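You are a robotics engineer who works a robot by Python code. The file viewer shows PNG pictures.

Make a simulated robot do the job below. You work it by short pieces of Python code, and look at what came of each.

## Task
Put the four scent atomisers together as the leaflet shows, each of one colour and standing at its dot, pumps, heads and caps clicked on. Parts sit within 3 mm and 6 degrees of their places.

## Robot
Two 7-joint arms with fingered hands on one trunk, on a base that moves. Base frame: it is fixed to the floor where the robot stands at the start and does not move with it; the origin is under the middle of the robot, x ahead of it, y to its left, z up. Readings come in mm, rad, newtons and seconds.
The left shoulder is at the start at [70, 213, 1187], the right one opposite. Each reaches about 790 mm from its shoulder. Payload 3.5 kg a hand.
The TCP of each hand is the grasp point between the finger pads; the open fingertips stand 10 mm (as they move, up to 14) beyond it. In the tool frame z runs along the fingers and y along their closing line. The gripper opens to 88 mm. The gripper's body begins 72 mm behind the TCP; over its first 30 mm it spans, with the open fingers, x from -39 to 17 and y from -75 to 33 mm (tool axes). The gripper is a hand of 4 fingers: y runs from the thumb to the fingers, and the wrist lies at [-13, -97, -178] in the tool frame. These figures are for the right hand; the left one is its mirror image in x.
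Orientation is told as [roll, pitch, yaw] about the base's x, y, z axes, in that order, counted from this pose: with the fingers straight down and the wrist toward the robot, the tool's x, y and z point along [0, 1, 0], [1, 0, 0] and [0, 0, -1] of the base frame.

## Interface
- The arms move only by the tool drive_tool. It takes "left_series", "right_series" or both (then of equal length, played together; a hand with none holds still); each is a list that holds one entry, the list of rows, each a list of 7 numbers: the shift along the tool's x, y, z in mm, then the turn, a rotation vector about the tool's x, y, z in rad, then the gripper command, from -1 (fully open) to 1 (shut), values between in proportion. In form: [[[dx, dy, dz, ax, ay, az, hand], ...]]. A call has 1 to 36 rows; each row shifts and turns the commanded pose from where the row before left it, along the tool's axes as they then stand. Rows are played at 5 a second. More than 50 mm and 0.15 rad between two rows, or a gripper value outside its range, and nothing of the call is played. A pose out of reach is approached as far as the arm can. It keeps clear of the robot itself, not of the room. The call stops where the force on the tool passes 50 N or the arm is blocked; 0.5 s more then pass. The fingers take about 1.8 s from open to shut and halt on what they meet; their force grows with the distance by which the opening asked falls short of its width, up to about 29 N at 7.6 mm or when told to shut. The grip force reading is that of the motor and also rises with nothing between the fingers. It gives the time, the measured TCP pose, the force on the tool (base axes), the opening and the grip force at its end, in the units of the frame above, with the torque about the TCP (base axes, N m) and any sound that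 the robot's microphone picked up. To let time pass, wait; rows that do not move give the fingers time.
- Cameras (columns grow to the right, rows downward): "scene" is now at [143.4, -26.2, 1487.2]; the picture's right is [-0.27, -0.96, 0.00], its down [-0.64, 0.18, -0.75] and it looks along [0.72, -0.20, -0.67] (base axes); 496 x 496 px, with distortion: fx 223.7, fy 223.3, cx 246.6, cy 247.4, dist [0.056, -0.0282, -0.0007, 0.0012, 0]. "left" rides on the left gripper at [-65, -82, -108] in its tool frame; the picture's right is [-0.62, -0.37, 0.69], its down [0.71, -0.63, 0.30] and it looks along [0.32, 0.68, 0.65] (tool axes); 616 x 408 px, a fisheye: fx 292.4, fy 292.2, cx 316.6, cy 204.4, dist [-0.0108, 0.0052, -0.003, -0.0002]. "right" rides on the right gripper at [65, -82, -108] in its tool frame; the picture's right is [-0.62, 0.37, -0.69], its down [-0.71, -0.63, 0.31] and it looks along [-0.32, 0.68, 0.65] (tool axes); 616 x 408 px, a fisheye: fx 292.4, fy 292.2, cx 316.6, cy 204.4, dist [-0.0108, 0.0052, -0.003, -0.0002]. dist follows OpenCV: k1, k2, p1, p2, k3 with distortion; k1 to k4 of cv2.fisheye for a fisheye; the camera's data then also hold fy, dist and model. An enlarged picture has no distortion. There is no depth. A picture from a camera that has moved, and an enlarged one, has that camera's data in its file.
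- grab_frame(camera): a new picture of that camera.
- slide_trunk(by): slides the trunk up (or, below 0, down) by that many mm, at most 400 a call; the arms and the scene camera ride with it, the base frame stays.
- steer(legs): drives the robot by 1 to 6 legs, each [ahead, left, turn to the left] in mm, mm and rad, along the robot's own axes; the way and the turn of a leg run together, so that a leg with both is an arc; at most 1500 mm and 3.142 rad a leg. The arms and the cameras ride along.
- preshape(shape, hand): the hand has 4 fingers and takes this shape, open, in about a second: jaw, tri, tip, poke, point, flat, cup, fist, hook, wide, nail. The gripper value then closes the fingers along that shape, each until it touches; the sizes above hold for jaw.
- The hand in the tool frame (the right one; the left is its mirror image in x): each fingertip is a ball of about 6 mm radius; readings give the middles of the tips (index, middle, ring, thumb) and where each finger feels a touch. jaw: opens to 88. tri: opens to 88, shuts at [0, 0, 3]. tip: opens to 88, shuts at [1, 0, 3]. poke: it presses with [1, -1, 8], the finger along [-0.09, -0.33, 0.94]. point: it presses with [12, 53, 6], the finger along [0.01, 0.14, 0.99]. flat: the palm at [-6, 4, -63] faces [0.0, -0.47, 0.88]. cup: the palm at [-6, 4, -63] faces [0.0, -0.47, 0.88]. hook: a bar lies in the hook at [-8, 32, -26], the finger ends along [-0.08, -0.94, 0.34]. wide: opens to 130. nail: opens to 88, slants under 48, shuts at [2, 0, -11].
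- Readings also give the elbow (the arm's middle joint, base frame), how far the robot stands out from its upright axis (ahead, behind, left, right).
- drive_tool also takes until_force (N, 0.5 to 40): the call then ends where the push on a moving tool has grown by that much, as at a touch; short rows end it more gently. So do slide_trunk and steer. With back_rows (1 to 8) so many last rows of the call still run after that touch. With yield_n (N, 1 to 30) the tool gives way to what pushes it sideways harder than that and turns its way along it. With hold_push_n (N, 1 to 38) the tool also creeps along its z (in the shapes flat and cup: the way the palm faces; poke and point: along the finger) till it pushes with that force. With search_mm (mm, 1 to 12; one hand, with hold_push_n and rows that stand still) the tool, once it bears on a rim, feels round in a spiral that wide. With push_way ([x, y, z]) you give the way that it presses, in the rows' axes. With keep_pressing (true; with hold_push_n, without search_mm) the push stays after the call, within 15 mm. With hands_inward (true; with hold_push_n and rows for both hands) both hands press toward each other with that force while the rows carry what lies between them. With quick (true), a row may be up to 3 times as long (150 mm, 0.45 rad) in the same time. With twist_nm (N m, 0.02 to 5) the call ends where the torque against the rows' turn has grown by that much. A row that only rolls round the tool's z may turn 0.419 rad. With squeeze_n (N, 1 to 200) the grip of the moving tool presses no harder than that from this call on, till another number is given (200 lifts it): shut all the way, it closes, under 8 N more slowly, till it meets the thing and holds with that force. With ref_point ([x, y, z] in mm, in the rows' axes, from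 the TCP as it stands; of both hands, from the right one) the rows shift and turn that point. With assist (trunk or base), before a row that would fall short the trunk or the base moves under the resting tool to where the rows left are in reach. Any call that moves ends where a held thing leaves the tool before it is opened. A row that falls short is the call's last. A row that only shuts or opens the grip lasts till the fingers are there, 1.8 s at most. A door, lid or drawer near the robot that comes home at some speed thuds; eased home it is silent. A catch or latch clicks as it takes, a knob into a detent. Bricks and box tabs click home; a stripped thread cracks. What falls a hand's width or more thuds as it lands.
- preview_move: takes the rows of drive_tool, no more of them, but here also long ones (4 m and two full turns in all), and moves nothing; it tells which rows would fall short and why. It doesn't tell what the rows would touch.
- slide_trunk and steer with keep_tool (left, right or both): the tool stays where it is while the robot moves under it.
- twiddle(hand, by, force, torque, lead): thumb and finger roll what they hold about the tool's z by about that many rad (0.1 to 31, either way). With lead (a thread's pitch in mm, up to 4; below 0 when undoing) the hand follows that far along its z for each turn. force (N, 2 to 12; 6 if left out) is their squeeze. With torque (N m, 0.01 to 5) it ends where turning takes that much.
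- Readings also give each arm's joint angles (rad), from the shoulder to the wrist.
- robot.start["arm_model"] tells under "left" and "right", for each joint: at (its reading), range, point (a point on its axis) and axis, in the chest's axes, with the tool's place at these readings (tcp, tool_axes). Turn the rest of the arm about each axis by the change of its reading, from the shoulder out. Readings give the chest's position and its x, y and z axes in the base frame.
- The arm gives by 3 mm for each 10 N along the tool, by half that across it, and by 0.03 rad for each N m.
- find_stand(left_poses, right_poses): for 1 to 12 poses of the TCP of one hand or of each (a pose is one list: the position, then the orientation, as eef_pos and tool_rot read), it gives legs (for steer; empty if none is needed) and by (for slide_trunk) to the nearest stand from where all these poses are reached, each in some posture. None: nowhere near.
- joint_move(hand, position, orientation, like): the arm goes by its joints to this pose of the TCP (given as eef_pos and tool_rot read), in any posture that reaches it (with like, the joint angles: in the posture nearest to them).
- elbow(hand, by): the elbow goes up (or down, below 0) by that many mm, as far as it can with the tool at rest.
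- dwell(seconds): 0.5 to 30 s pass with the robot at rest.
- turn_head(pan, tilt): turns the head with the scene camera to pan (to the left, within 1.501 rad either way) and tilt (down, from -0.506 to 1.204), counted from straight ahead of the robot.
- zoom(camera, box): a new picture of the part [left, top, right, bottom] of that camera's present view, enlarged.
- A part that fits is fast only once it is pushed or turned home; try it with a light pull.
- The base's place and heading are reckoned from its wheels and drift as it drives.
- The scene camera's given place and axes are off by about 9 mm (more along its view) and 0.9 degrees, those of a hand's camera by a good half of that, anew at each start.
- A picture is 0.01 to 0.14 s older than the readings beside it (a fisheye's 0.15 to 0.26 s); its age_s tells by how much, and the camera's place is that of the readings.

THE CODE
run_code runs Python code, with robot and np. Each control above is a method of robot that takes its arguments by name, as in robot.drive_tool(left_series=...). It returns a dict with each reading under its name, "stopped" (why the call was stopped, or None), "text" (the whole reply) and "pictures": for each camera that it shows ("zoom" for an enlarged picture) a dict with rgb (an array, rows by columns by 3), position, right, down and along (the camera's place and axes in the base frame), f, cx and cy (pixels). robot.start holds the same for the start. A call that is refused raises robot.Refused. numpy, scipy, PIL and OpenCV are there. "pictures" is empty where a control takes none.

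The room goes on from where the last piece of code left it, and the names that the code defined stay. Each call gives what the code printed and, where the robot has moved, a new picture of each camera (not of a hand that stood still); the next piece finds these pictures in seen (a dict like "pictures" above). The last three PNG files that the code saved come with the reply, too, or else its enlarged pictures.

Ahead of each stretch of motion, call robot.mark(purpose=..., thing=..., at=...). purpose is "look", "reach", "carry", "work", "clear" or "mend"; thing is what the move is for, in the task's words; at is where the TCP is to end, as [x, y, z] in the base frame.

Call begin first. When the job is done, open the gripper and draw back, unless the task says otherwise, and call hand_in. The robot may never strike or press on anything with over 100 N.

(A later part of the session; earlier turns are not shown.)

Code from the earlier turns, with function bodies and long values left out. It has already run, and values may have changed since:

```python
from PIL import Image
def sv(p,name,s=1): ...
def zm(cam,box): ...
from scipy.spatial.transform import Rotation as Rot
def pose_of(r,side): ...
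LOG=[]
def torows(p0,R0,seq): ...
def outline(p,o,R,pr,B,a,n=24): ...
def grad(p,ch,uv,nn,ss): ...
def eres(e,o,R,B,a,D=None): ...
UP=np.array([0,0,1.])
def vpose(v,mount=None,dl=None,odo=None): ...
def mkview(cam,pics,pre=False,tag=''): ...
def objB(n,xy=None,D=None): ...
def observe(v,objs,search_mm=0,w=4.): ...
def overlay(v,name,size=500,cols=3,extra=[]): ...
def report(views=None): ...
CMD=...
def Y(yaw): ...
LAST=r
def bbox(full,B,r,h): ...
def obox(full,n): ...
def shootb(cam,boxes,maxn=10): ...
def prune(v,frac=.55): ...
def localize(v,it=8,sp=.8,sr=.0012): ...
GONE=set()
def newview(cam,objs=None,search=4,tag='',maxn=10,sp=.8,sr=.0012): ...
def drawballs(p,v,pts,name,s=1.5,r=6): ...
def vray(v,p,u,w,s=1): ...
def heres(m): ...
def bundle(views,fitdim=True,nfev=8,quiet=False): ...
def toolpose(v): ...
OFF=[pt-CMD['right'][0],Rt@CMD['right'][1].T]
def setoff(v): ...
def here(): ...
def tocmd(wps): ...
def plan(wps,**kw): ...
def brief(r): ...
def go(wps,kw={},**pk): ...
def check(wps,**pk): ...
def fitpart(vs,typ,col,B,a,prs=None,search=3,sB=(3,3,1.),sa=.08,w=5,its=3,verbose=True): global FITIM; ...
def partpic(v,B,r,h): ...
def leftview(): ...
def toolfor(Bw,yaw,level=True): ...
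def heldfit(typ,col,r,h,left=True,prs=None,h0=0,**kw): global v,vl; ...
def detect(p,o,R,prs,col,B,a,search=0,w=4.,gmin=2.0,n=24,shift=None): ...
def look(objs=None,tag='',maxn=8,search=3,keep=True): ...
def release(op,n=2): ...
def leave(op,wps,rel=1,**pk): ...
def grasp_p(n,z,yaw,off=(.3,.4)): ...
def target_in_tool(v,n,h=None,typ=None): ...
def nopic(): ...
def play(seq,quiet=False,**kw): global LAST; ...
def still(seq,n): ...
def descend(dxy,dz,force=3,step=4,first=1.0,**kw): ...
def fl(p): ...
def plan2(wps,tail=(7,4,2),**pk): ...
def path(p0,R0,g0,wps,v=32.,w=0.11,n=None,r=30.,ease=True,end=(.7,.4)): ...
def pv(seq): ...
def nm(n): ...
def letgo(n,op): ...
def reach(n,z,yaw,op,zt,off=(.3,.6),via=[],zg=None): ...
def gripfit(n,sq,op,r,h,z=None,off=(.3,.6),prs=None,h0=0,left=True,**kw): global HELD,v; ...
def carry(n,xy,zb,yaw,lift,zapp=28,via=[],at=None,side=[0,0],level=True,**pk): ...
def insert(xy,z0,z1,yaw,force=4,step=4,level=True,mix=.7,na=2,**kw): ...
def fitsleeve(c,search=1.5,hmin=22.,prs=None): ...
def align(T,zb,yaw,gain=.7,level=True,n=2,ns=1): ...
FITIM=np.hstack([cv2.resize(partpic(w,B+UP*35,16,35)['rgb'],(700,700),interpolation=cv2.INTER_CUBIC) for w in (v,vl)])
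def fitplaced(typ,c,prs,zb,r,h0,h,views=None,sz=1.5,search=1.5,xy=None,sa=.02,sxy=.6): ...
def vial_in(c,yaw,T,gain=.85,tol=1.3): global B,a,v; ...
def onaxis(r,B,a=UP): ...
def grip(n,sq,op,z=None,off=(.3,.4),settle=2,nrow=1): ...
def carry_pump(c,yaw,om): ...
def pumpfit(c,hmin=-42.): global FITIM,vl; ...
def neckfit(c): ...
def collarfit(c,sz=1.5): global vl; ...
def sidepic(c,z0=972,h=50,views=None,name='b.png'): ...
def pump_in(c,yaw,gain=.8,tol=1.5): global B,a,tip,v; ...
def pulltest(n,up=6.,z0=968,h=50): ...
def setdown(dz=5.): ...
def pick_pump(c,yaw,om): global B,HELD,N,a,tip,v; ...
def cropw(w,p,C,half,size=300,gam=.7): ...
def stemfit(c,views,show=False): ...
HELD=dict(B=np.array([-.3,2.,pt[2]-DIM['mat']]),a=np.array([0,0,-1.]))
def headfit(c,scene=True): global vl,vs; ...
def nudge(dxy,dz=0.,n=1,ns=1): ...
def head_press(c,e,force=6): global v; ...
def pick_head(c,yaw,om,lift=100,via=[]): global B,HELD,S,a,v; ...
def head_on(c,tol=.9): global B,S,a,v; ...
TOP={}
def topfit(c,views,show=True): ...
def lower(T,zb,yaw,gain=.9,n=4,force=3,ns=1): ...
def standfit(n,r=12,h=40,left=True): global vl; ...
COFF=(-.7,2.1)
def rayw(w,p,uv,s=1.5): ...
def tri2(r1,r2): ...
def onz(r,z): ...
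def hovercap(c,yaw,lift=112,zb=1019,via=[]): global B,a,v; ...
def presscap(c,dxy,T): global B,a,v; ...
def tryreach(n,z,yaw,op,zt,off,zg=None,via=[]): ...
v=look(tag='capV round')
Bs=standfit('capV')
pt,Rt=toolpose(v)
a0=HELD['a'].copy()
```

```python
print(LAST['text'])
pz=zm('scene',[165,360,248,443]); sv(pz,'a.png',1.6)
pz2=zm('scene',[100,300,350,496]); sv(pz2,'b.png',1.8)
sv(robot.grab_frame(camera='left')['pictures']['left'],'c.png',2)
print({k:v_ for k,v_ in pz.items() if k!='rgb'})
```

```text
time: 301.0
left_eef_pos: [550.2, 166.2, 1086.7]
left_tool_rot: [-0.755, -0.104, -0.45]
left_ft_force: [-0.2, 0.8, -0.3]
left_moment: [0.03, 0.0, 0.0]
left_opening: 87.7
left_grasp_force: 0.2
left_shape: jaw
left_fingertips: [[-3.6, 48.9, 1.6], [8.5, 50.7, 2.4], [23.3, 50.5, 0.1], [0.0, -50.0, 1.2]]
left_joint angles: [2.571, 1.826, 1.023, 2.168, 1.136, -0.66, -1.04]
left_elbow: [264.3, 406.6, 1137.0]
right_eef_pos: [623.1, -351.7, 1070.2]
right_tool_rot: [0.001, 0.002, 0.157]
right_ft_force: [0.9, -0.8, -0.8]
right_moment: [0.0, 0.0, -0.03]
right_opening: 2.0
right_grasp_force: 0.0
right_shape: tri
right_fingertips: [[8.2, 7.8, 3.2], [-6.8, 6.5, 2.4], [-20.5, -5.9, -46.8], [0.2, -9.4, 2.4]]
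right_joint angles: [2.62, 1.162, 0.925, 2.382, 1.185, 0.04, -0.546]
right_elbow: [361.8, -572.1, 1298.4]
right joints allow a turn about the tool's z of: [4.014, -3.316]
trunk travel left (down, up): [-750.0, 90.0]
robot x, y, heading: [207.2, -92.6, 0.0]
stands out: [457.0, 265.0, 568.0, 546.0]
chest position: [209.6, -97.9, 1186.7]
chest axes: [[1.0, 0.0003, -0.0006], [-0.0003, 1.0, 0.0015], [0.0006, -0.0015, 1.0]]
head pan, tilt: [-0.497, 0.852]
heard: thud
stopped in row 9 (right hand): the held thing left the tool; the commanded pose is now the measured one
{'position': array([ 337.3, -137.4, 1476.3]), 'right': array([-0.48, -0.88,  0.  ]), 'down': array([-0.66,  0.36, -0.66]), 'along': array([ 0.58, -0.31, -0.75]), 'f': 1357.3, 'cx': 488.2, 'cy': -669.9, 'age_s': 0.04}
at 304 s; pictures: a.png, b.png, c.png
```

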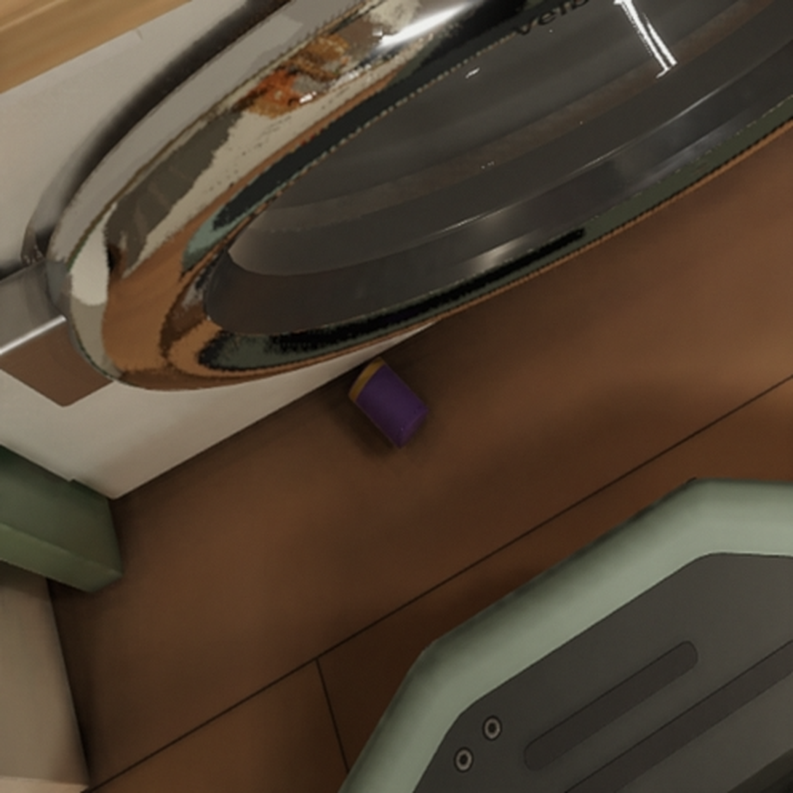

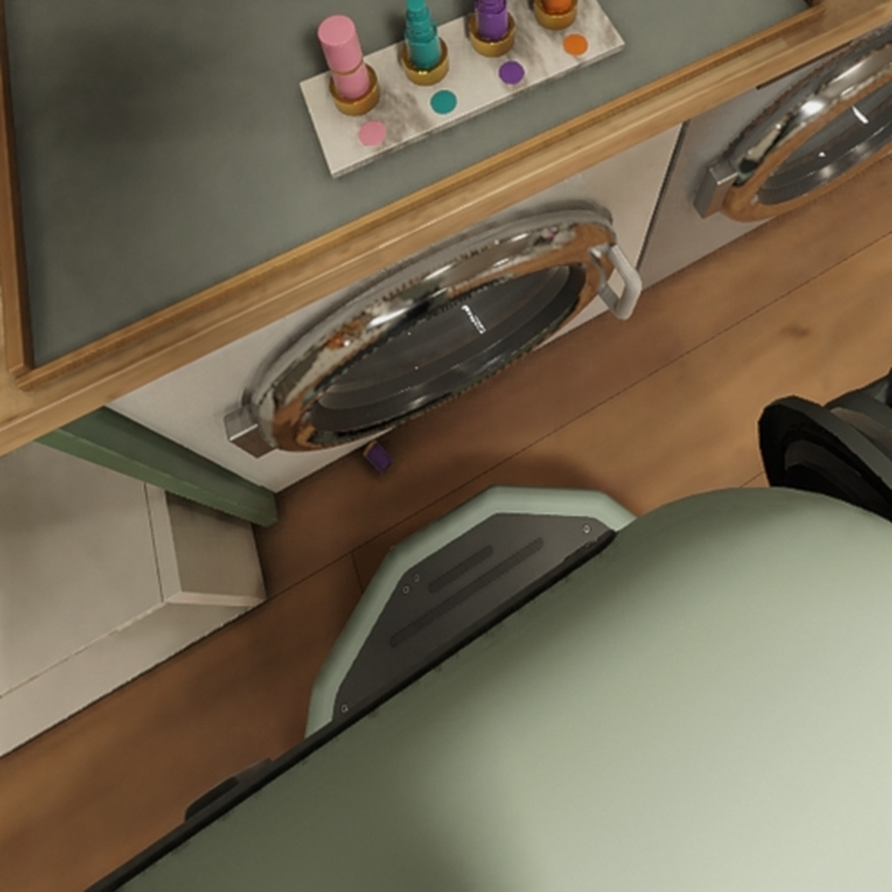

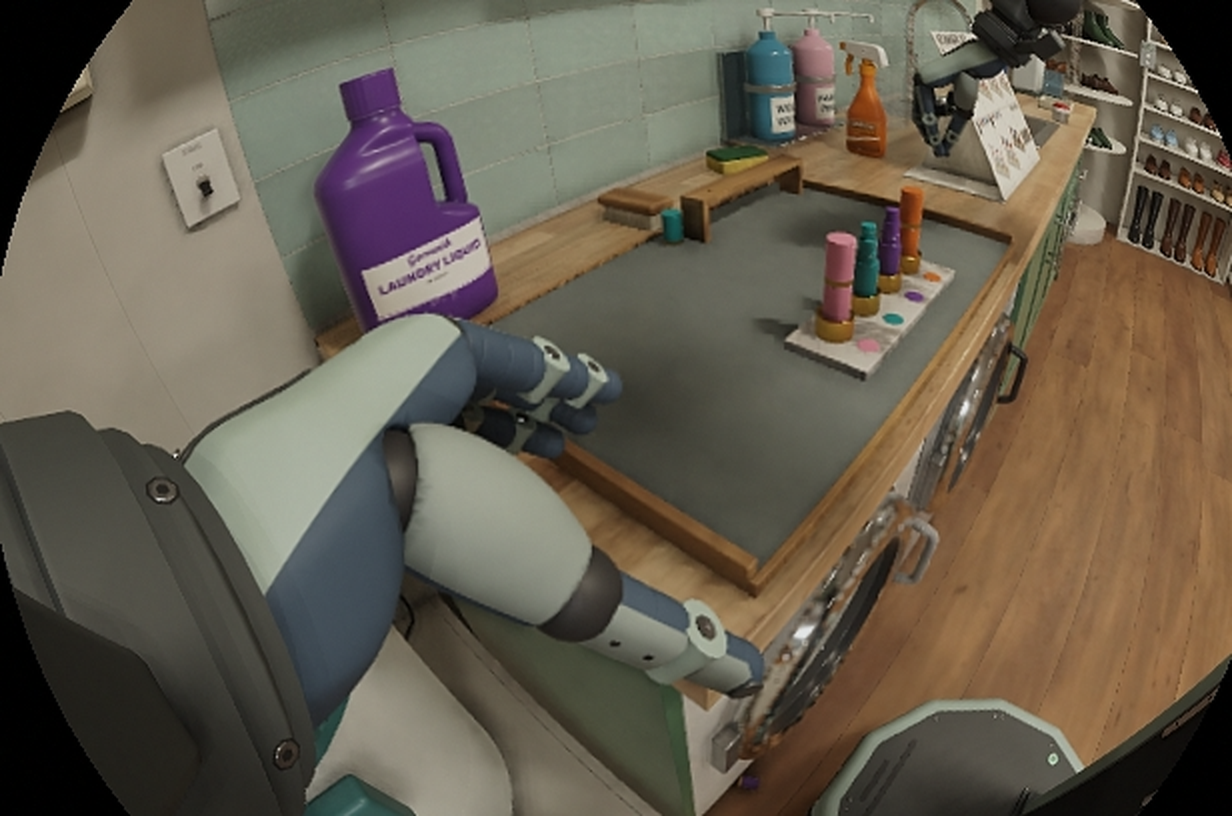

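```python
import re
for t in LOG:
    op=re.search(r'right_opening: ([\d.]+)',t); gf=re.search(r'right_grasp_force: ([\d.]+)',t); tm=re.search(r'time: ([\d.]+)',t); sh=re.search(r'right_shape: (\w+)',t); tc=re.search(r'right_touch: (.*)',t); ft=re.search(r'right_fingertips: (.*)',t); p=re.search(r'right_eef_pos: (.*)',t)
    if op and gf and float(gf.group(1))>2 and float(op.group(1))>16 and (float(tm.group(1))<95 or float(tm.group(1))>260): print(tm.group(1),sh.group(1),op.group(1),gf.group(1),p.group(1),ft.group(1)[:200],tc.group(1) if tc else '')
vl=leftview(); pl=zm('left',[355,368,395,408]); sv(pl,'a.png',1.5)
vs=newview('scene',search=2,maxn=5); ps=zm('scene',[185,381,226,422]); sv(ps,'b.png',1.8)
print(vs['dl'],vl['dl'])
```

```text
11.1 tri 18.4 5.6 [747.3, -287.2, 964.1] [[8.2, 14.8, 3.8], [-7.6, 14.4, 3.3], [-20.9, -6.2, -48.3], [0.5, -14.9, 1.5]] [[5.5, 11.8, 3.7], [-4.9, 12.1, 2.8], -, [-0.8, -10.7, 2.7]]
13.4 tri 18.0 9.7 [650.4, -278.9, 999.7] [[8.6, 13.3, 3.2], [-7.7, 13.6, 2.3], [-21.2, -4.0, -53.8], [0.5, -14.9, 1.5]] [[7.3, 11.4, 2.4], [-6.2, 11.0, 3.0], -, [-0.1, -11.5, 2.0]]
14.3 tri 18.0 9.6 [649.5, -277.8, 994.4] [[8.6, 13.3, 3.2], [-7.7, 13.6, 2.3], [-21.2, -4.0, -53.8], [0.5, -14.9, 1.5]] [[7.2, 10.6, 2.5], [-6.1, 10.3, 3.3], -, [0.0, -11.3, 1.9]]
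16.5 tri 19.2 9.6 [647.7, -278.9, 973.6] [[8.6, 13.3, 3.2], [-6.7, 15.3, 1.8], [-21.2, -4.0, -53.8], [-1.0, -15.0, 1.5]] [[6.1, 10.5, 2.9], [-4.9, 11.7, 2.2], -, [-1.5, -10.8, 1.7]]
24.5 tri 21.2 8.2 [830.3, -487.4, 965.1] [[7.3, 15.9, 3.0], [-7.2, 15.9, 3.2], [-20.9, -5.2, -54.3], [1.0, -13.7, 2.3]] [[4.1, 13.8, 3.0], [-4.9, 12.4, 2.1], -, [1.0, -10.4, 1.0]]
28.5 tri 19.4 7.8 [648.0, -225.3, 997.1] [[7.2, 16.9, 3.4], [-7.2, 15.9, 3.2], [-21.2, -4.0, -55.5], [1.0, -13.7, 2.3]] [[5.1, 13.1, 2.5], [-5.4, 11.7, 2.3], -, [0.6, -8.8, 2.1]]
29.8 tri 19.5 8.6 [650.0, -225.3, 994.4] [[7.2, 16.9, 3.4], [-7.3, 15.0, 2.0], [-21.2, -4.0, -55.5], [1.0, -13.7, 2.3]] [[4.8, 12.5, 2.9], [-6.2, 10.4, 2.3], -, [0.7, -9.7, 2.0]]
31.1 tri 19.5 8.0 [647.7, -222.3, 997.8] [[7.2, 16.9, 3.4], [-7.3, 15.0, 2.0], [-21.2, -4.0, -55.5], [1.0, -13.7, 2.3]] [[4.8, 13.2, 2.7], [-6.0, 11.1, 1.9], -, [1.4, -10.4, 1.4]]
33.3 tri 19.4 7.4 [649.6, -223.5, 975.5] [[7.2, 16.9, 3.4], [-8.6, 14.3, 2.9], [-21.2, -4.0, -55.5], [1.0, -13.7, 2.3]] [[4.5, 12.7, 3.0], [-6.2, 12.2, 3.3], -, [0.4, -9.1, 1.9]]
41.3 tri 19.2 7.6 [721.3, 2.7, 963.2] [[6.6, 15.2, 3.2], [-7.7, 15.9, 3.0], [-20.9, -4.6, -54.6], [-0.4, -14.9, 2.2]] [[5.7, 10.7, 3.3], [-5.4, 11.2, 2.7], -, [0.1, -10.5, 1.7]]
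44.5 tri 18.7 8.1 [651.4, -167.3, 994.9] [[7.1, 13.7, 2.3], [-7.7, 15.9, 3.0], [-21.9, -3.3, -56.6], [-0.4, -14.9, 2.2]] [[5.0, 10.9, 3.7], [-5.6, 11.4, 3.0], -, [-1.2, -10.0, 1.9]]
47.1 tri 19.4 7.8 [651.4, -166.5, 972.2] [[7.1, 13.7, 2.3], [-7.7, 15.9, 3.0], [-21.9, -3.3, -56.6], [-0.4, -14.9, 2.2]] [[6.4, 11.1, 3.2], [-5.5, 11.8, 4.2], -, [-0.6, -10.8, 1.9]]
53.7 tri 17.9 7.1 [645.3, -19.1, 965.5] [[7.5, 14.5, 4.3], [-7.7, 13.6, 3.1], [-21.1, -5.8, -52.3], [0.6, -15.4, 2.7]] [[5.0, 11.9, 2.9], [-6.6, 9.8, 3.6], -, [0.7, -11.1, 2.6]]
57.8 tri 19.3 5.3 [647.8, -335.5, 998.2] [[7.1, 15.1, 3.3], [-7.7, 13.6, 3.1], [-20.7, -3.6, -55.3], [0.6, -15.4, 2.7]] [[4.5, 13.8, 3.8], [-6.4, 11.5, 3.5], -, [0.5, -11.0, 1.3]]
60.3 tri 19.3 7.0 [647.5, -335.0, 973.2] [[8.2, 15.0, 3.5], [-7.7, 13.6, 3.1], [-20.7, -3.6, -55.3], [0.6, -15.4, 2.7]] [[5.6, 11.8, 3.0], [-5.5, 11.4, 2.8], -, [0.3, -10.8, 1.9]]
267.0 tri 19.4 9.2 [602.7, -82.5, 955.9] [[6.7, 14.2, 3.2], [-6.7, 15.1, 3.1], [-21.2, -6.3, -50.4], [0.4, -15.3, 1.3]] [[6.4, 11.7, 3.5], [-5.1, 12.5, 2.7], -, [-1.2, -10.7, 2.0]]
269.8 tri 18.1 9.5 [650.6, -166.8, 1054.9] [[6.7, 14.2, 3.2], [-7.6, 15.1, 2.9], [-20.5, -3.9, -54.9], [0.4, -15.3, 1.3]] [[5.5, 10.2, 3.4], [-5.1, 12.1, 2.9], -, [0.3, -10.8, 1.7]]
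271.3 tri 18.1 9.1 [651.7, -164.4, 1039.0] [[6.7, 14.2, 3.2], [-7.6, 15.1, 2.9], [-20.5, -3.9, -54.9], [0.4, -15.3, 1.3]] [[6.1, 10.5, 3.2], [-4.8, 11.5, 3.0], -, [0.1, -11.2, 2.1]]
273.9 tri 18.4 10.3 [651.6, -168.2, 1013.6] [[6.7, 14.2, 3.2], [-7.6, 15.1, 2.9], [-20.5, -3.9, -54.9], [0.4, -15.3, 1.3]] [[6.1, 11.4, 2.8], [-5.6, 11.2, 3.3], -, [-0.4, -11.2, 2.1]]
274.6 tri 18.4 10.0 [651.1, -165.8, 1018.6] [[6.7, 14.2, 3.2], [-7.6, 15.1, 2.9], [-20.5, -3.9, -54.9], [0.4, -15.3, 1.3]] [[5.1, 10.8, 3.2], [-5.0, 12.3, 3.3], -, [0.4, -11.6, 1.7]]
275.6 tri 18.4 10.2 [650.9, -167.0, 1013.1] [[6.7, 14.2, 3.2], [-7.6, 15.1, 2.9], [-20.5, -3.9, -54.9], [0.4, -15.3, 1.3]] [[6.1, 10.6, 2.4], [-4.6, 12.0, 3.4], -, [-0.5, -10.8, 1.4]]
282.7 tri 18.3 10.0 [905.3, -148.2, 955.8] [[6.9, 13.9, 3.7], [-7.2, 13.3, 3.8], [-21.3, -5.5, -51.8], [-0.9, -15.0, 2.1]] [[4.4, 11.0, 2.8], [-6.7, 11.5, 3.7], -, [1.0, -11.6, 2.3]]
286.8 tri 18.2 10.1 [647.9, -334.3, 1054.4] [[6.9, 13.9, 3.7], [-7.2, 13.3, 3.8], [-21.1, -4.3, -54.5], [-0.9, -15.0, 2.1]] [[5.0, 10.8, 3.3], [-6.7, 10.9, 3.6], -, [1.2, -11.1, 1.7]]
288.3 tri 18.2 10.3 [646.2, -334.1, 1040.8] [[6.9, 13.9, 3.7], [-7.2, 13.3, 3.8], [-21.1, -4.3, -54.5], [-0.9, -15.0, 2.1]] [[5.1, 11.3, 3.0], [-6.5, 11.1, 3.4], -, [1.8, -10.6, 2.3]]
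291.2 tri 18.4 10.1 [648.2, -332.1, 1014.3] [[6.8, 13.3, 3.2], [-7.2, 13.3, 3.8], [-21.6, -2.9, -55.0], [-0.9, -15.0, 2.1]] [[5.5, 10.5, 3.3], [-6.0, 10.9, 3.5], -, [-0.3, -10.3, 2.1]]
292.0 tri 18.5 9.5 [645.5, -334.2, 1018.3] [[7.3, 14.0, 3.1], [-7.2, 13.3, 3.8], [-21.6, -2.9, -55.0], [-0.9, -15.0, 2.1]] [[5.4, 10.5, 2.8], [-6.0, 10.6, 3.1], -, [1.2, -11.8, 2.3]]
292.7 tri 18.5 9.6 [646.8, -333.2, 1014.9] [[7.3, 14.0, 3.1], [-7.2, 13.3, 3.8], [-21.6, -2.9, -55.0], [-0.9, -15.0, 2.1]] [[5.2, 11.8, 2.6], [-6.1, 11.2, 3.3], -, [0.4, -10.6, 1.4]]
298.8 tri 17.1 9.7 [603.2, -431.2, 953.9] [[8.0, 14.0, 2.4], [-7.6, 12.7, 3.0], [-21.3, -6.1, -51.2], [0.1, -15.7, 2.2]] [[7.7, 9.8, 3.1], [-4.1, 10.3, 2.0], -, [1.3, -12.0, 1.4]]
[ 0.07 -0.07 -0.01  0.   -0.   -0.  ] [ 0.47  1.37 -0.04  0.    0.    0.  ]
at 304 s; pictures: a.png, b.png
```

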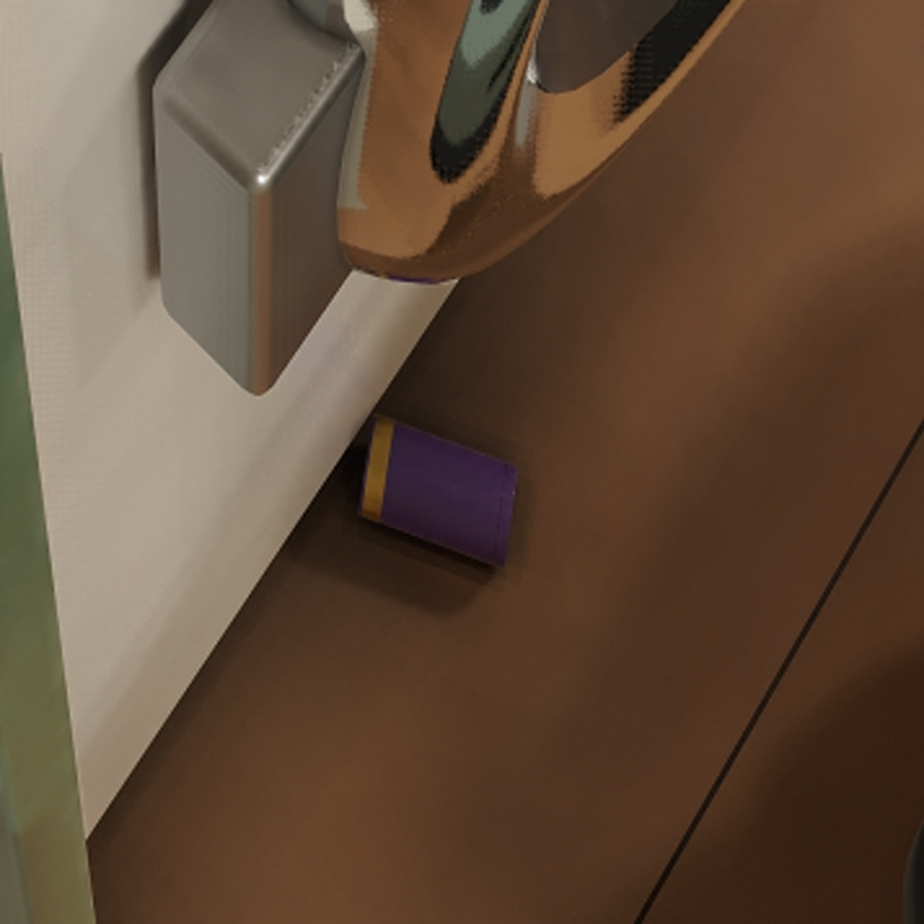

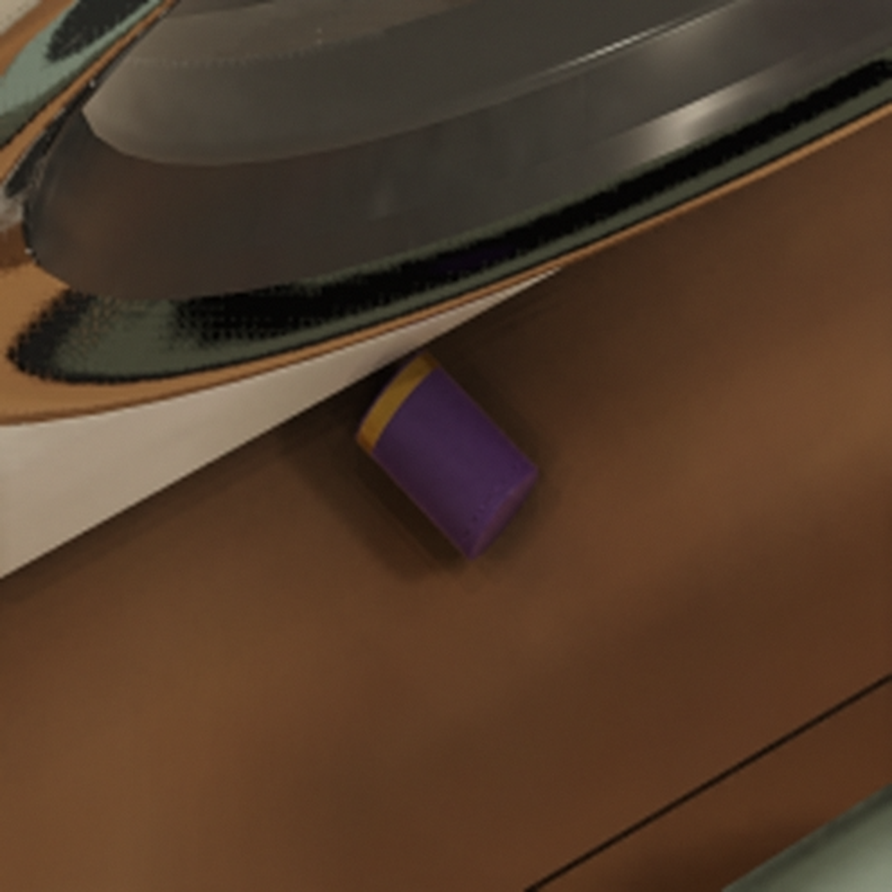

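```python
for n,u1,u2 in [('open',(368,466),(391,396)),('closed',(510,516),(505,514))]:
    r1=rayw(vl,pl,u1,1.5); r2=rayw(vs,ps,u2,1.8); print(n,*tri2(r1,r2),onz(r1,12),onz(r2,12))
print('machine bottom edge (z=0 / 15):')
for u in [(88,838),(458,282)]:
    r1=rayw(vl,pl,u,1.5); print(onz(r1,0),onz(r1,15))
for u in [(0,577),(555,272)]:
    r2=rayw(vs,ps,u,1.8); print(onz(r2,0),onz(r2,15))
print(robot.start['arm_model'])
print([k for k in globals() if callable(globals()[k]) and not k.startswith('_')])
```

```text
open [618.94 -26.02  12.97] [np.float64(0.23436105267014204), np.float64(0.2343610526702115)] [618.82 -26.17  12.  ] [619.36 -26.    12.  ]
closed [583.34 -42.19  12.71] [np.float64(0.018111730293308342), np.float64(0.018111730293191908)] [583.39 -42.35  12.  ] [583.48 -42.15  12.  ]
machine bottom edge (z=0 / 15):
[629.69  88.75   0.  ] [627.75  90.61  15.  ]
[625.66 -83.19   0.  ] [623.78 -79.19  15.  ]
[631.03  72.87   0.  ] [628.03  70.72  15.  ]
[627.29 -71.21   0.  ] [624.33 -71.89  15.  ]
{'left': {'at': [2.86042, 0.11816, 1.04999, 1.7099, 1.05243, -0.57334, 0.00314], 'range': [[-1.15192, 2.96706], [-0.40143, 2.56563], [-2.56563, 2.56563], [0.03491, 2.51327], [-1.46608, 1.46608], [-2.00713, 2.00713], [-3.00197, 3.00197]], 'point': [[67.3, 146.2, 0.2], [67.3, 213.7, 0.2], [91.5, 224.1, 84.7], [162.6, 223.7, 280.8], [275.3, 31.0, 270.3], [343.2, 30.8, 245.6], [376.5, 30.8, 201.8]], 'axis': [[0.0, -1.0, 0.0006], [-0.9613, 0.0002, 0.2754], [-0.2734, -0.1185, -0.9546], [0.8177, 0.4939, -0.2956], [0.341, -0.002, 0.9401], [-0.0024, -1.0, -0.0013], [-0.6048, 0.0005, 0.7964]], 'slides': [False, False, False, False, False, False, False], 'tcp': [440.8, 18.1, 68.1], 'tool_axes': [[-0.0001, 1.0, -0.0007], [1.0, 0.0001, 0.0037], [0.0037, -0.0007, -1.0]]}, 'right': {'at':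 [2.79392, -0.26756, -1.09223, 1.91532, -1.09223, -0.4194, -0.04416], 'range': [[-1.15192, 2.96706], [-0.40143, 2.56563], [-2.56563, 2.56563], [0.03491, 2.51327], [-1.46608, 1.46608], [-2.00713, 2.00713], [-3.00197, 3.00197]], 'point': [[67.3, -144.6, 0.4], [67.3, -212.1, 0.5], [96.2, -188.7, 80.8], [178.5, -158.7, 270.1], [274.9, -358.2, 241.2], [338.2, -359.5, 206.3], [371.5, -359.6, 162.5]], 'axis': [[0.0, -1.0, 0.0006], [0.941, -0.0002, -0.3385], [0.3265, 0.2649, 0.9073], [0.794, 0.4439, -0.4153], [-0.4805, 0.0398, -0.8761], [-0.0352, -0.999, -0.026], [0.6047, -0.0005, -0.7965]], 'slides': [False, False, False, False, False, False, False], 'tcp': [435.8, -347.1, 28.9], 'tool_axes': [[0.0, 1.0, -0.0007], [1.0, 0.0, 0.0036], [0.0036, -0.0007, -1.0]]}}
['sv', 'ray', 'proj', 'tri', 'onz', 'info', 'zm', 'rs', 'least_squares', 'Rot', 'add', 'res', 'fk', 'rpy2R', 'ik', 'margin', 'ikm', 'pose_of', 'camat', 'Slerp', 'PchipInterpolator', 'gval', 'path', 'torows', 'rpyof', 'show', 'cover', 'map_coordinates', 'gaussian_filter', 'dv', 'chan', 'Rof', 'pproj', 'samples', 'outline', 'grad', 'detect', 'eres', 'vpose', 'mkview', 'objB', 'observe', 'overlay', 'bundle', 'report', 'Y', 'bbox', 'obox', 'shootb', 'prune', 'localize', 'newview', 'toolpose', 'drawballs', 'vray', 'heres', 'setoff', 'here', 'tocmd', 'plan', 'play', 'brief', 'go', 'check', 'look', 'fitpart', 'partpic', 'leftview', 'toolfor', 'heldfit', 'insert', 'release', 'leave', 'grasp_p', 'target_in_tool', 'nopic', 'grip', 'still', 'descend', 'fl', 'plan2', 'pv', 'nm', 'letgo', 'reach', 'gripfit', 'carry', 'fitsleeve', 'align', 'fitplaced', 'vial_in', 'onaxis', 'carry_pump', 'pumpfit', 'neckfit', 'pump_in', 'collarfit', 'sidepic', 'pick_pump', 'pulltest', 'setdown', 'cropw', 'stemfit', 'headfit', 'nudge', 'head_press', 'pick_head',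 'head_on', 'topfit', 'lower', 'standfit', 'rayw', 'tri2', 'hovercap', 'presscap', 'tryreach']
at 304 s; pictures: none, as the robot has not moved
```

```python
FLOORCAP=dict(open=np.array([619.,-26.1,11.9]),closed=np.array([583.4,-42.2,11.9]))
CMD['right']=pose_of(LAST,'right'); print(CMD['right'][0],OFF[0])
OM=np.array([-1.2,2.3,-1.])
def seqT(yaw,z=982):
    g=grasp_p('capT',z,yaw,COFF); return g,plan2([([g[0],g[1],1020],Y(yaw),38),(g,None,None)],r=22)
OFF[0]=OM.copy()
for yw in (0,-.1,-.2):
    g,s=seqT(yw,956); print(yw,robot.preview_move(right_series=[torows(*CMD['right'],s)])['text'].split('\nright fingertips')[0])
g,s=seqT(-.1,984)
robot.mark(purpose='reach',thing=nm('capT'),at=fl(grasp_p('capT',955.5,-.1,COFF)))
r=play(pv(s))
v=look(tag='capT above'); print(target_in_tool(v,'capT'))
Bs=standfit('capT'); pt,Rt=toolpose(v); print(Rt.T@(np.r_[Bs[:2],pt[2]]-pt))
```

```text
[ 623.1 -351.7 1070.2] [-2.04  3.28  1.61]
0 every row is in reach
-0.1 every row is in reach
-0.2 every row is in reach
time: 308.1 | eef_pos: [916.9, -260.6, 985.0] | tool_rot: [0.009, -0.006, -0.071] | ft_force: [-0.2, -1.4, 0.4] | moment: [0.04, -0.02, 0.0] | opening: 35.5 | grasp_force: 0.0 | fingertips: [[9.1, 24.7, 3.6], [-7.8, 24.9, 2.3], [-21.6, -6.1, -46.1], [-0.8, -26.2, 2.4]] | joint angles: [1.887, 0.199, 0.852, 0.913, 0.77, -0.133, -0.602]
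view ['capT'] med 0.65 dl [0.11 0.05 0.83] [-0.5   0.18  0.04] sd [0.54 0.5  0.35] 
  tool [ 917.57 -260.56  984.92] [  8.56  -5.91 -73.  ] off [ 2.25  0.93 -0.08]
[ 0.36 -1.46 -0.01]
fit capT B [ 916.19 -260.16  919.81] tilt mrad [ 0.82 -1.59] sd [0.1  0.09 0.13] [3.39 3.29] med 0.49 n 181 inl 177
[ 0.3  -1.4  -0.01]
at 308 s; pictures: scene, right, a.png
```

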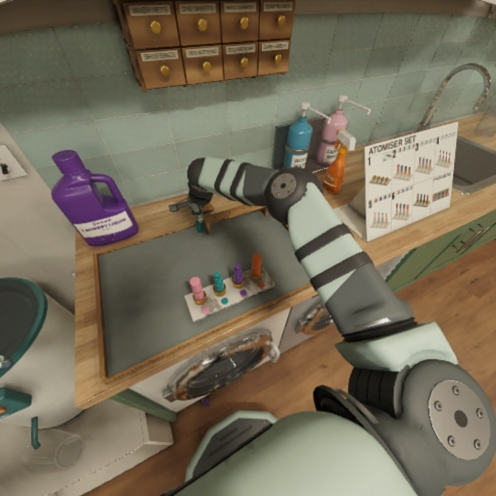

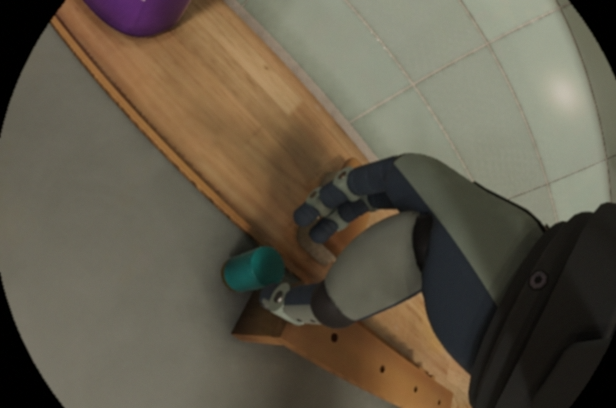

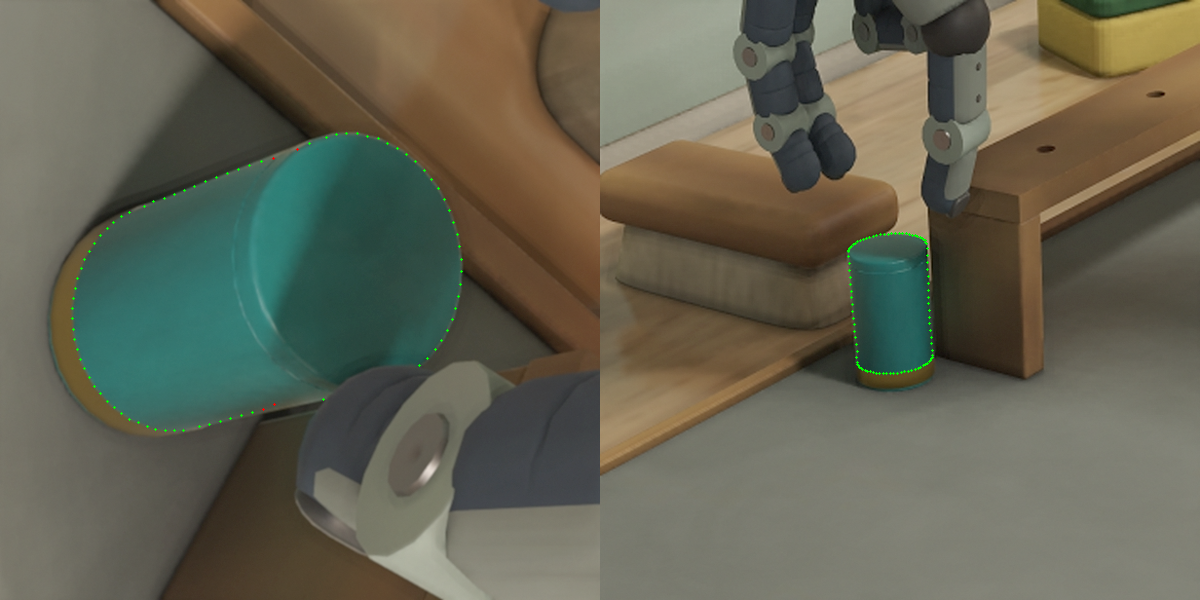

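```python
p0,R0=here(); g=np.r_[Bs[:2],956.]-R0@[-.9,1.6,0]
seq=plan([(np.r_[g[:2],978],R0,38)],n=1); q,Q,gg=seq[-1]
seq+=[(q-UP*d,Q,gg) for d in (5,10,15,19,22,22)]
r=play(seq,until_force=3)
v=look(tag='capT round'); print(target_in_tool(v,'capT'))
Bs=standfit('capT'); pt,Rt=toolpose(v); print(Rt.T@(np.r_[Bs[:2],pt[2]]-pt))
```

```text
time: 309.9 | eef_pos: [914.6, -259.2, 955.6] | tool_rot: [0.009, -0.006, -0.071] | ft_force: [-1.0, -0.2, -0.3] | moment: [0.01, 0.01, 0.0] | opening: 35.5 | grasp_force: 0.0 | fingertips: [[9.1, 24.7, 3.6], [-7.8, 24.9, 2.3], [-21.6, -6.1, -46.1], [-0.8, -26.2, 2.4]] | joint angles: [1.84, 0.204, 0.843, 0.935, 0.73, -0.084, -0.583]
view ['capT'] med 0.68 dl [0.95 0.07 0.77] [-0.68 -0.47  0.28] sd [0.46 0.45 0.34] 
  tool [ 914.93 -258.93  955.14] [  9.57  -5.12 -73.13] off [ 2.52  1.13 -0.94]
[-1.07  1.29 -0.  ]
fit capT B [ 916.23 -260.12  919.81] tilt mrad [ 0.12 -1.29] sd [0.12 0.1  0.13] [3.82 3.58] med 0.51 n 170 inl 157
[-1.09  1.38 -0.  ]
at 310 s; pictures: scene, right, a.png
```

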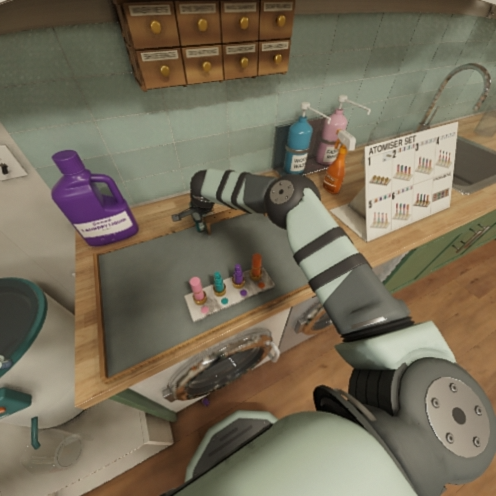

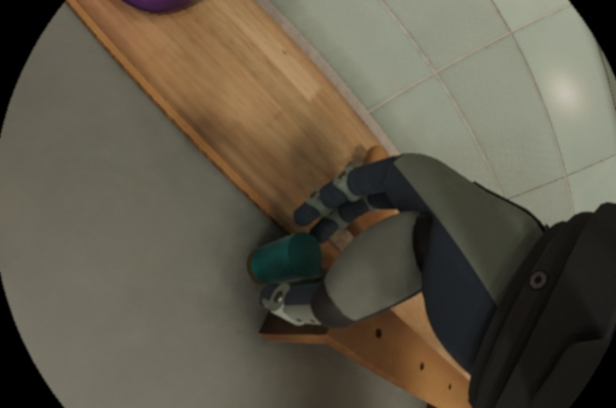

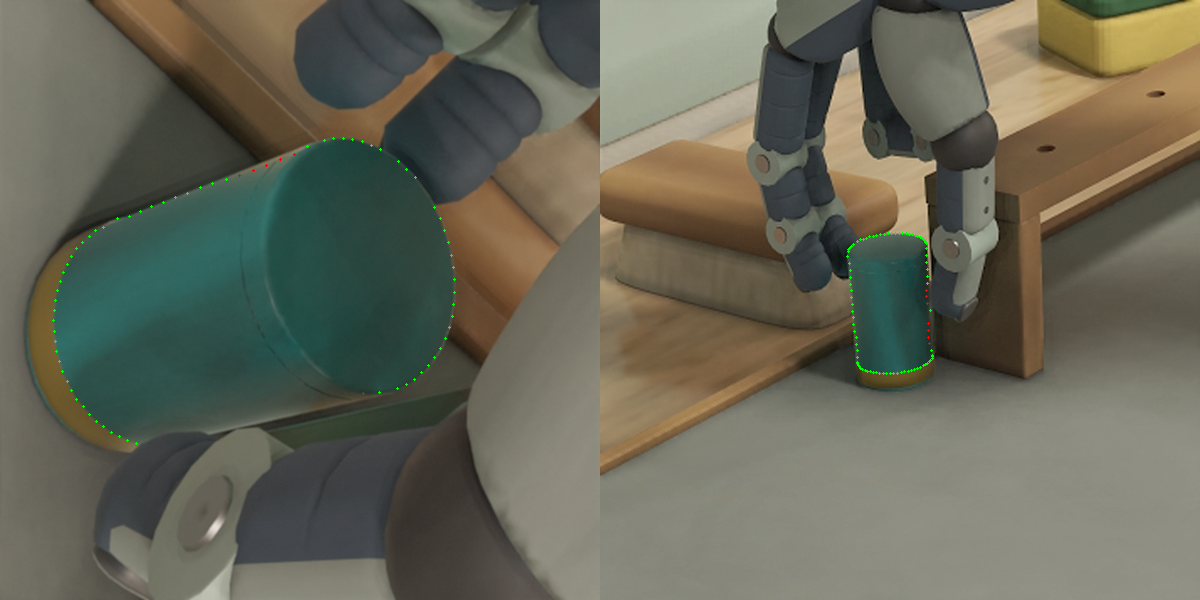

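```python
q,Q=CMD['right']; r=play([(q,Q,1.)]*3,squeeze_n=7); GONE.add('capT')
v=look(tag='capT held') if False else None
def look2(tag=''):
    # no landmark near: keep the last localisation's correction
    return newview('right',search=2,tag=tag,maxn=6,sp=1.5,sr=.003)
v=look2('capT held'); pt,Rt=toolpose(v); print(pt,list(v['obs']))
HELD=dict(B=Rt.T@(np.r_[Bs[:2],920]-pt),a=Rt.T@UP)
B,a=heldfit('cap','T',12,40,left=False)
```

```text
time: 311.6 | eef_pos: [914.6, -259.2, 955.7] | tool_rot: [0.009, -0.006, -0.071] | ft_force: [0.0, 0.4, 0.2] | mean force: [0.23, -0.17, 0.16] | moment: [0.02, -0.01, 0.05] | opening: 17.0 | grasp_force: 7.0 | fingertips: [[7.9, 14.2, 3.5], [-6.8, 14.7, 3.2], [-21.4, -5.8, -51.0], [0.1, -15.3, 1.8]] | touch: [[6.6, 9.5, 3.1], [-5.4, 11.2, 2.5], -, [-0.6, -10.9, 3.2]] | joint angles: [1.84, 0.204, 0.843, 0.935, 0.73, -0.084, -0.583]
[ 913.89 -258.94  954.46] []
fit capT B [ 915.42 -260.65  919.97] tilt mrad [ 5.56 19.68] sd [0.21 0.17 0.69] [16.3  11.97] med 0.38 n 69 inl 65
in tool [-1.96  1.5  34.47] [30.46  8.57]
at 312 s; pictures: scene, right, a.png
```

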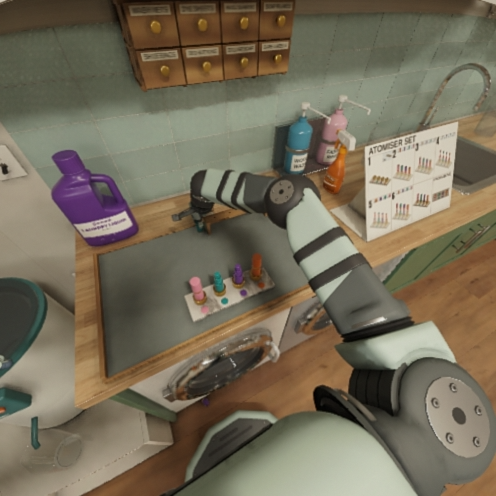

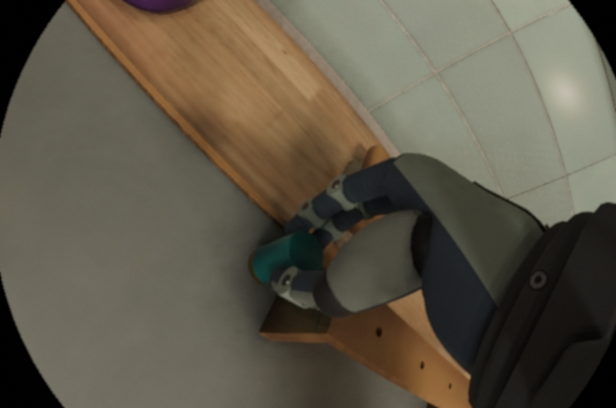

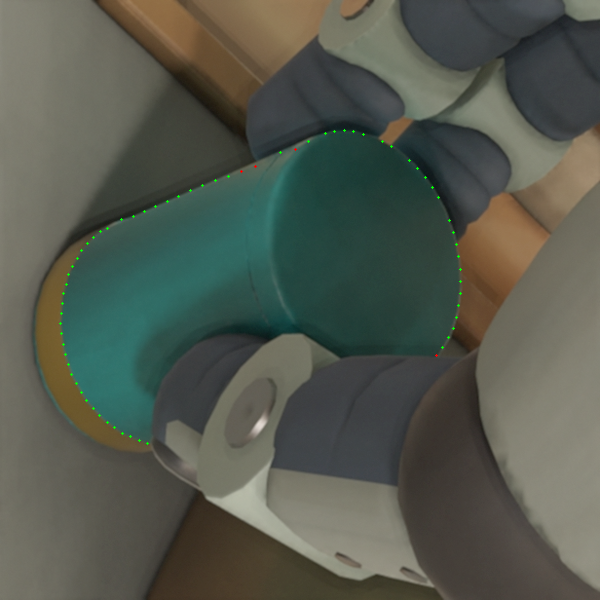

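```python
a0=HELD['a'].copy(); a0[:2]*=.5; HELD['a']=a0/np.linalg.norm(a0); HELD['B']=np.array([-1.5,1.6,34.3])
OFF[1]=np.array([[1,-0.,.0],[0,1,0],[0,0,1.]]) if False else OFF[1]
print('OFF rot',Rot.from_matrix(OFF[1]).as_rotvec()*1000)
p0,R0=here(); c0=CMD['right'][0].copy()
OFF[0]=np.array([-.8,2.,0.]); p0,R0=here(); p1,R1=toolfor([*TOP['T'][:2],1020],0.2,True)
robot.mark(purpose='carry',thing=nm('capT'),at=fl(p1-[0,0,40]))
wp=[(p0+[0,2,62],None,None),(np.r_[740,-232,p1[2]+14],None,None),(p1+[0,0,14],R1,None),(p1,None,None)]
seq=still(plan2(wp,tail=(5,3,1.5),r=22,v=20.,w=.07),1); print(len(seq))
r=play(pv(seq))
assert not LAST['stopped']
v=look(tag='capT hover'); B,a=heldfit('cap','T',12,40)
im1=FITIM.copy(); T0=TOP['T'].copy()
Bt,at_=topfit('T',(v,vl)); Image.fromarray(np.vstack([im1,FITIM])).save('a.png'); print(T0,TOP['T'], B-np.r_[TOP['T'][:2],0])
```

```text
OFF rot [-5.15 -1.87  2.31]
23
time: 316.4 | eef_pos: [653.6, -222.8, 1055.4] | tool_rot: [0.021, 0.0, 0.198] | ft_force: [0.6, -0.5, 0.2] | moment: [-0.02, 0.02, 0.01] | opening: 17.5 | grasp_force: 6.8 | fingertips: [[7.9, 14.2, 3.5], [-6.8, 14.7, 3.2], [-20.3, -3.6, -55.2], [0.1, -15.3, 1.8]] | touch: [[5.9, 11.3, 2.9], [-5.0, 11.4, 2.8], -, [0.8, -11.2, 1.6]] | joint angles: [2.342, 0.689, 1.112, 2.295, 1.082, 0.159, -0.185]
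view ['dotP', 'dotT', 'ringP', 'ringT', 'dotV', 'ringV', 'dotO', 'ringO'] med 0.31 dl [ 0.33  0.15 -0.06] [-0.29  0.23 -0.14] sd [0.56 0.39 0.28] 
  tool [ 654.4  -222.53 1054.95] [ 21.4   -1.31 196.08] off [2.63 1.69 0.64]
fit capT B [ 655.81 -223.66 1020.11] tilt mrad [26.21 16.98] sd [0.13 0.1  0.09] [6.52 4.22] med 0.66 n 156 inl 152
in tool [-2.13  1.12 34.8 ] [32.93 30.32]
fit pumpT B [ 652.52 -222.53  990.84] tilt mrad [7.52 7.04] sd [0.15 0.13 0.18] [8.4  9.96] med 0.70 n 136 inl 117
[ 652.87 -222.83  996.31] [ 652.57 -222.49  996.84] [   3.24   -1.17 1020.11]
at 316 s; pictures: scene, right, a.png
```

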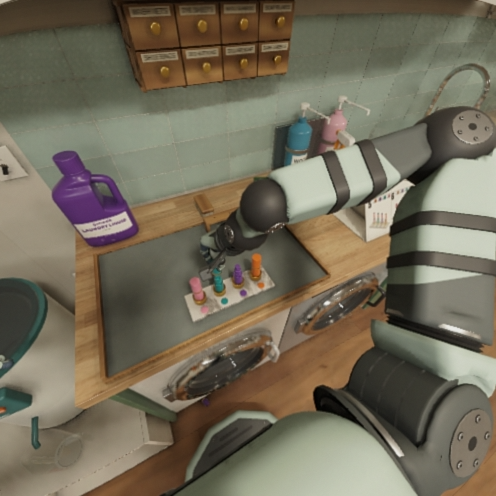

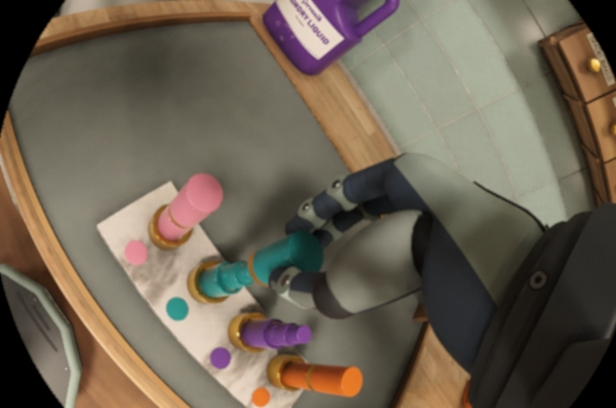

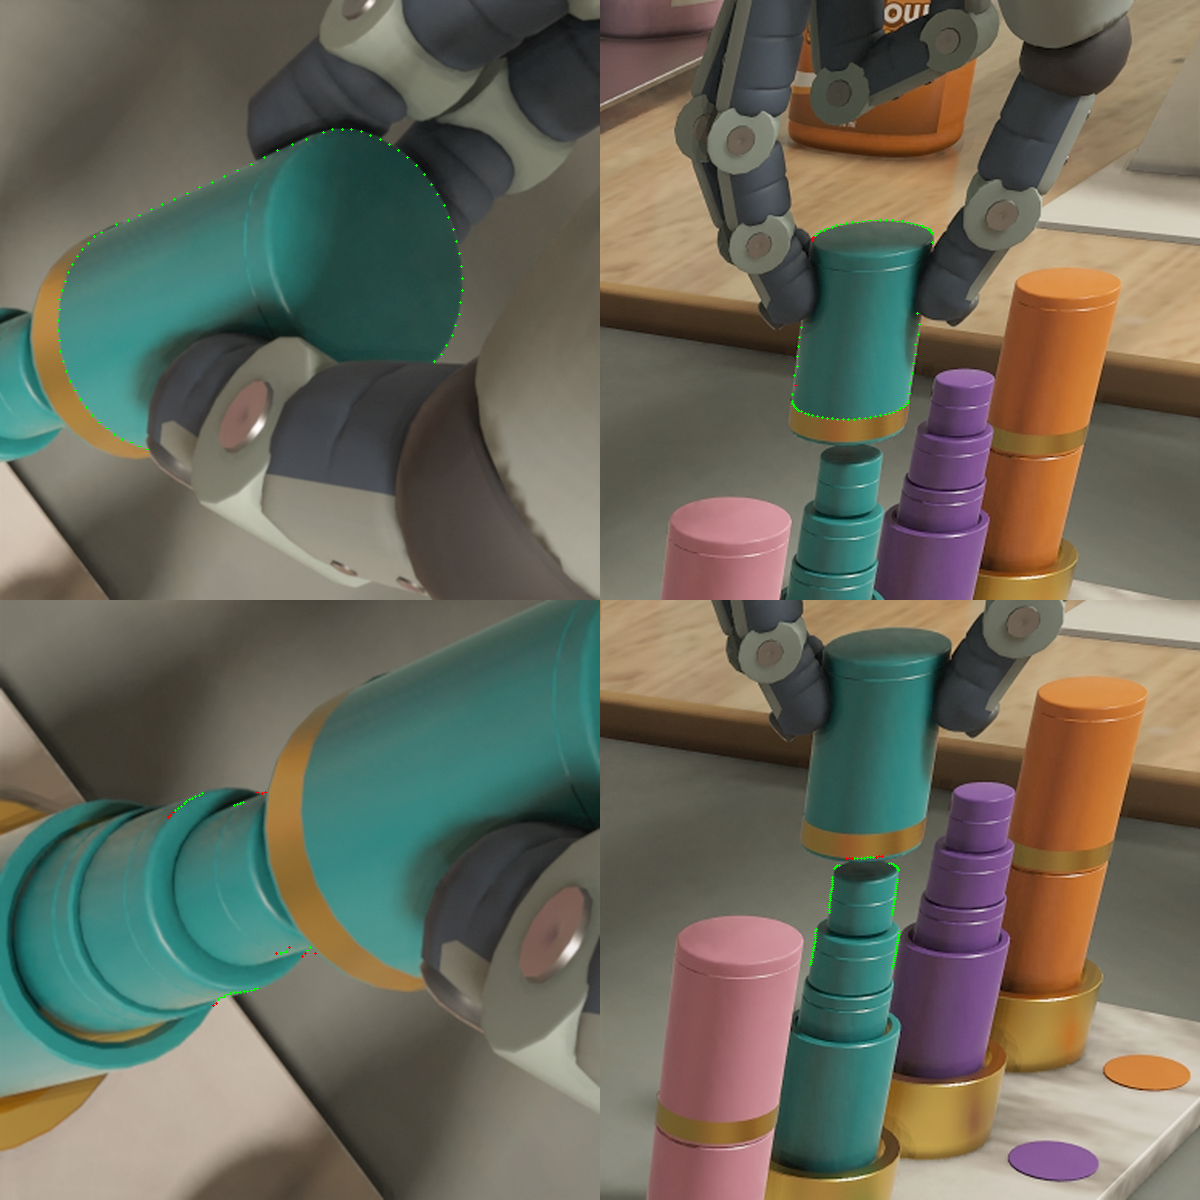

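```python
TT=np.array([652.65,-222.6])
a0=HELD['a'].copy(); a0[:2]*=.85; HELD['a']=a0/np.linalg.norm(a0)
r=lower(TT+[0,-.4],1007.5,0.2,gain=1.)
v=look(tag='capT low'); B,a=heldfit('cap','T',12,40); print(B[:2]-TT)
```

```text
time: 317.6 | eef_pos: [650.8, -222.7, 1041.3] | tool_rot: [0.024, -0.024, 0.196] | ft_force: [-0.6, 0.1, -0.5] | moment: [0.0, 0.0, -0.02] | opening: 17.5 | grasp_force: 6.5 | fingertips: [[7.9, 14.2, 3.5], [-6.8, 14.7, 3.2], [-20.3, -3.6, -55.2], [0.1, -15.3, 1.8]] | touch: [[5.7, 10.6, 3.4], [-5.8, 11.0, 2.3], -, [0.3, -10.5, 2.6]] | joint angles: [2.32, 0.693, 1.094, 2.337, 1.068, 0.234, -0.162]
view ['dotP', 'dotT', 'ringP', 'ringT', 'dotV', 'ringV', 'dotO', 'ringO'] med 0.32 dl [-0.17  1.25  2.25] [-0.18 -1.32 -0.04] sd [0.53 0.37 0.27] 
  tool [ 650.21 -222.84 1042.61] [ 24.8  -25.02 197.33] off [2.4  1.11 0.94]
fit capT B [ 652.47 -223.64 1008.05] tilt mrad [-4.93 10.52] sd [0.12 0.1  0.09] [6.15 4.03] med 0.31 n 155 inl 152
in tool [-2.08  1.19 34.56] [36.06 22.25]
[-0.18 -1.04]
at 318 s; pictures: scene, right, a.png
```

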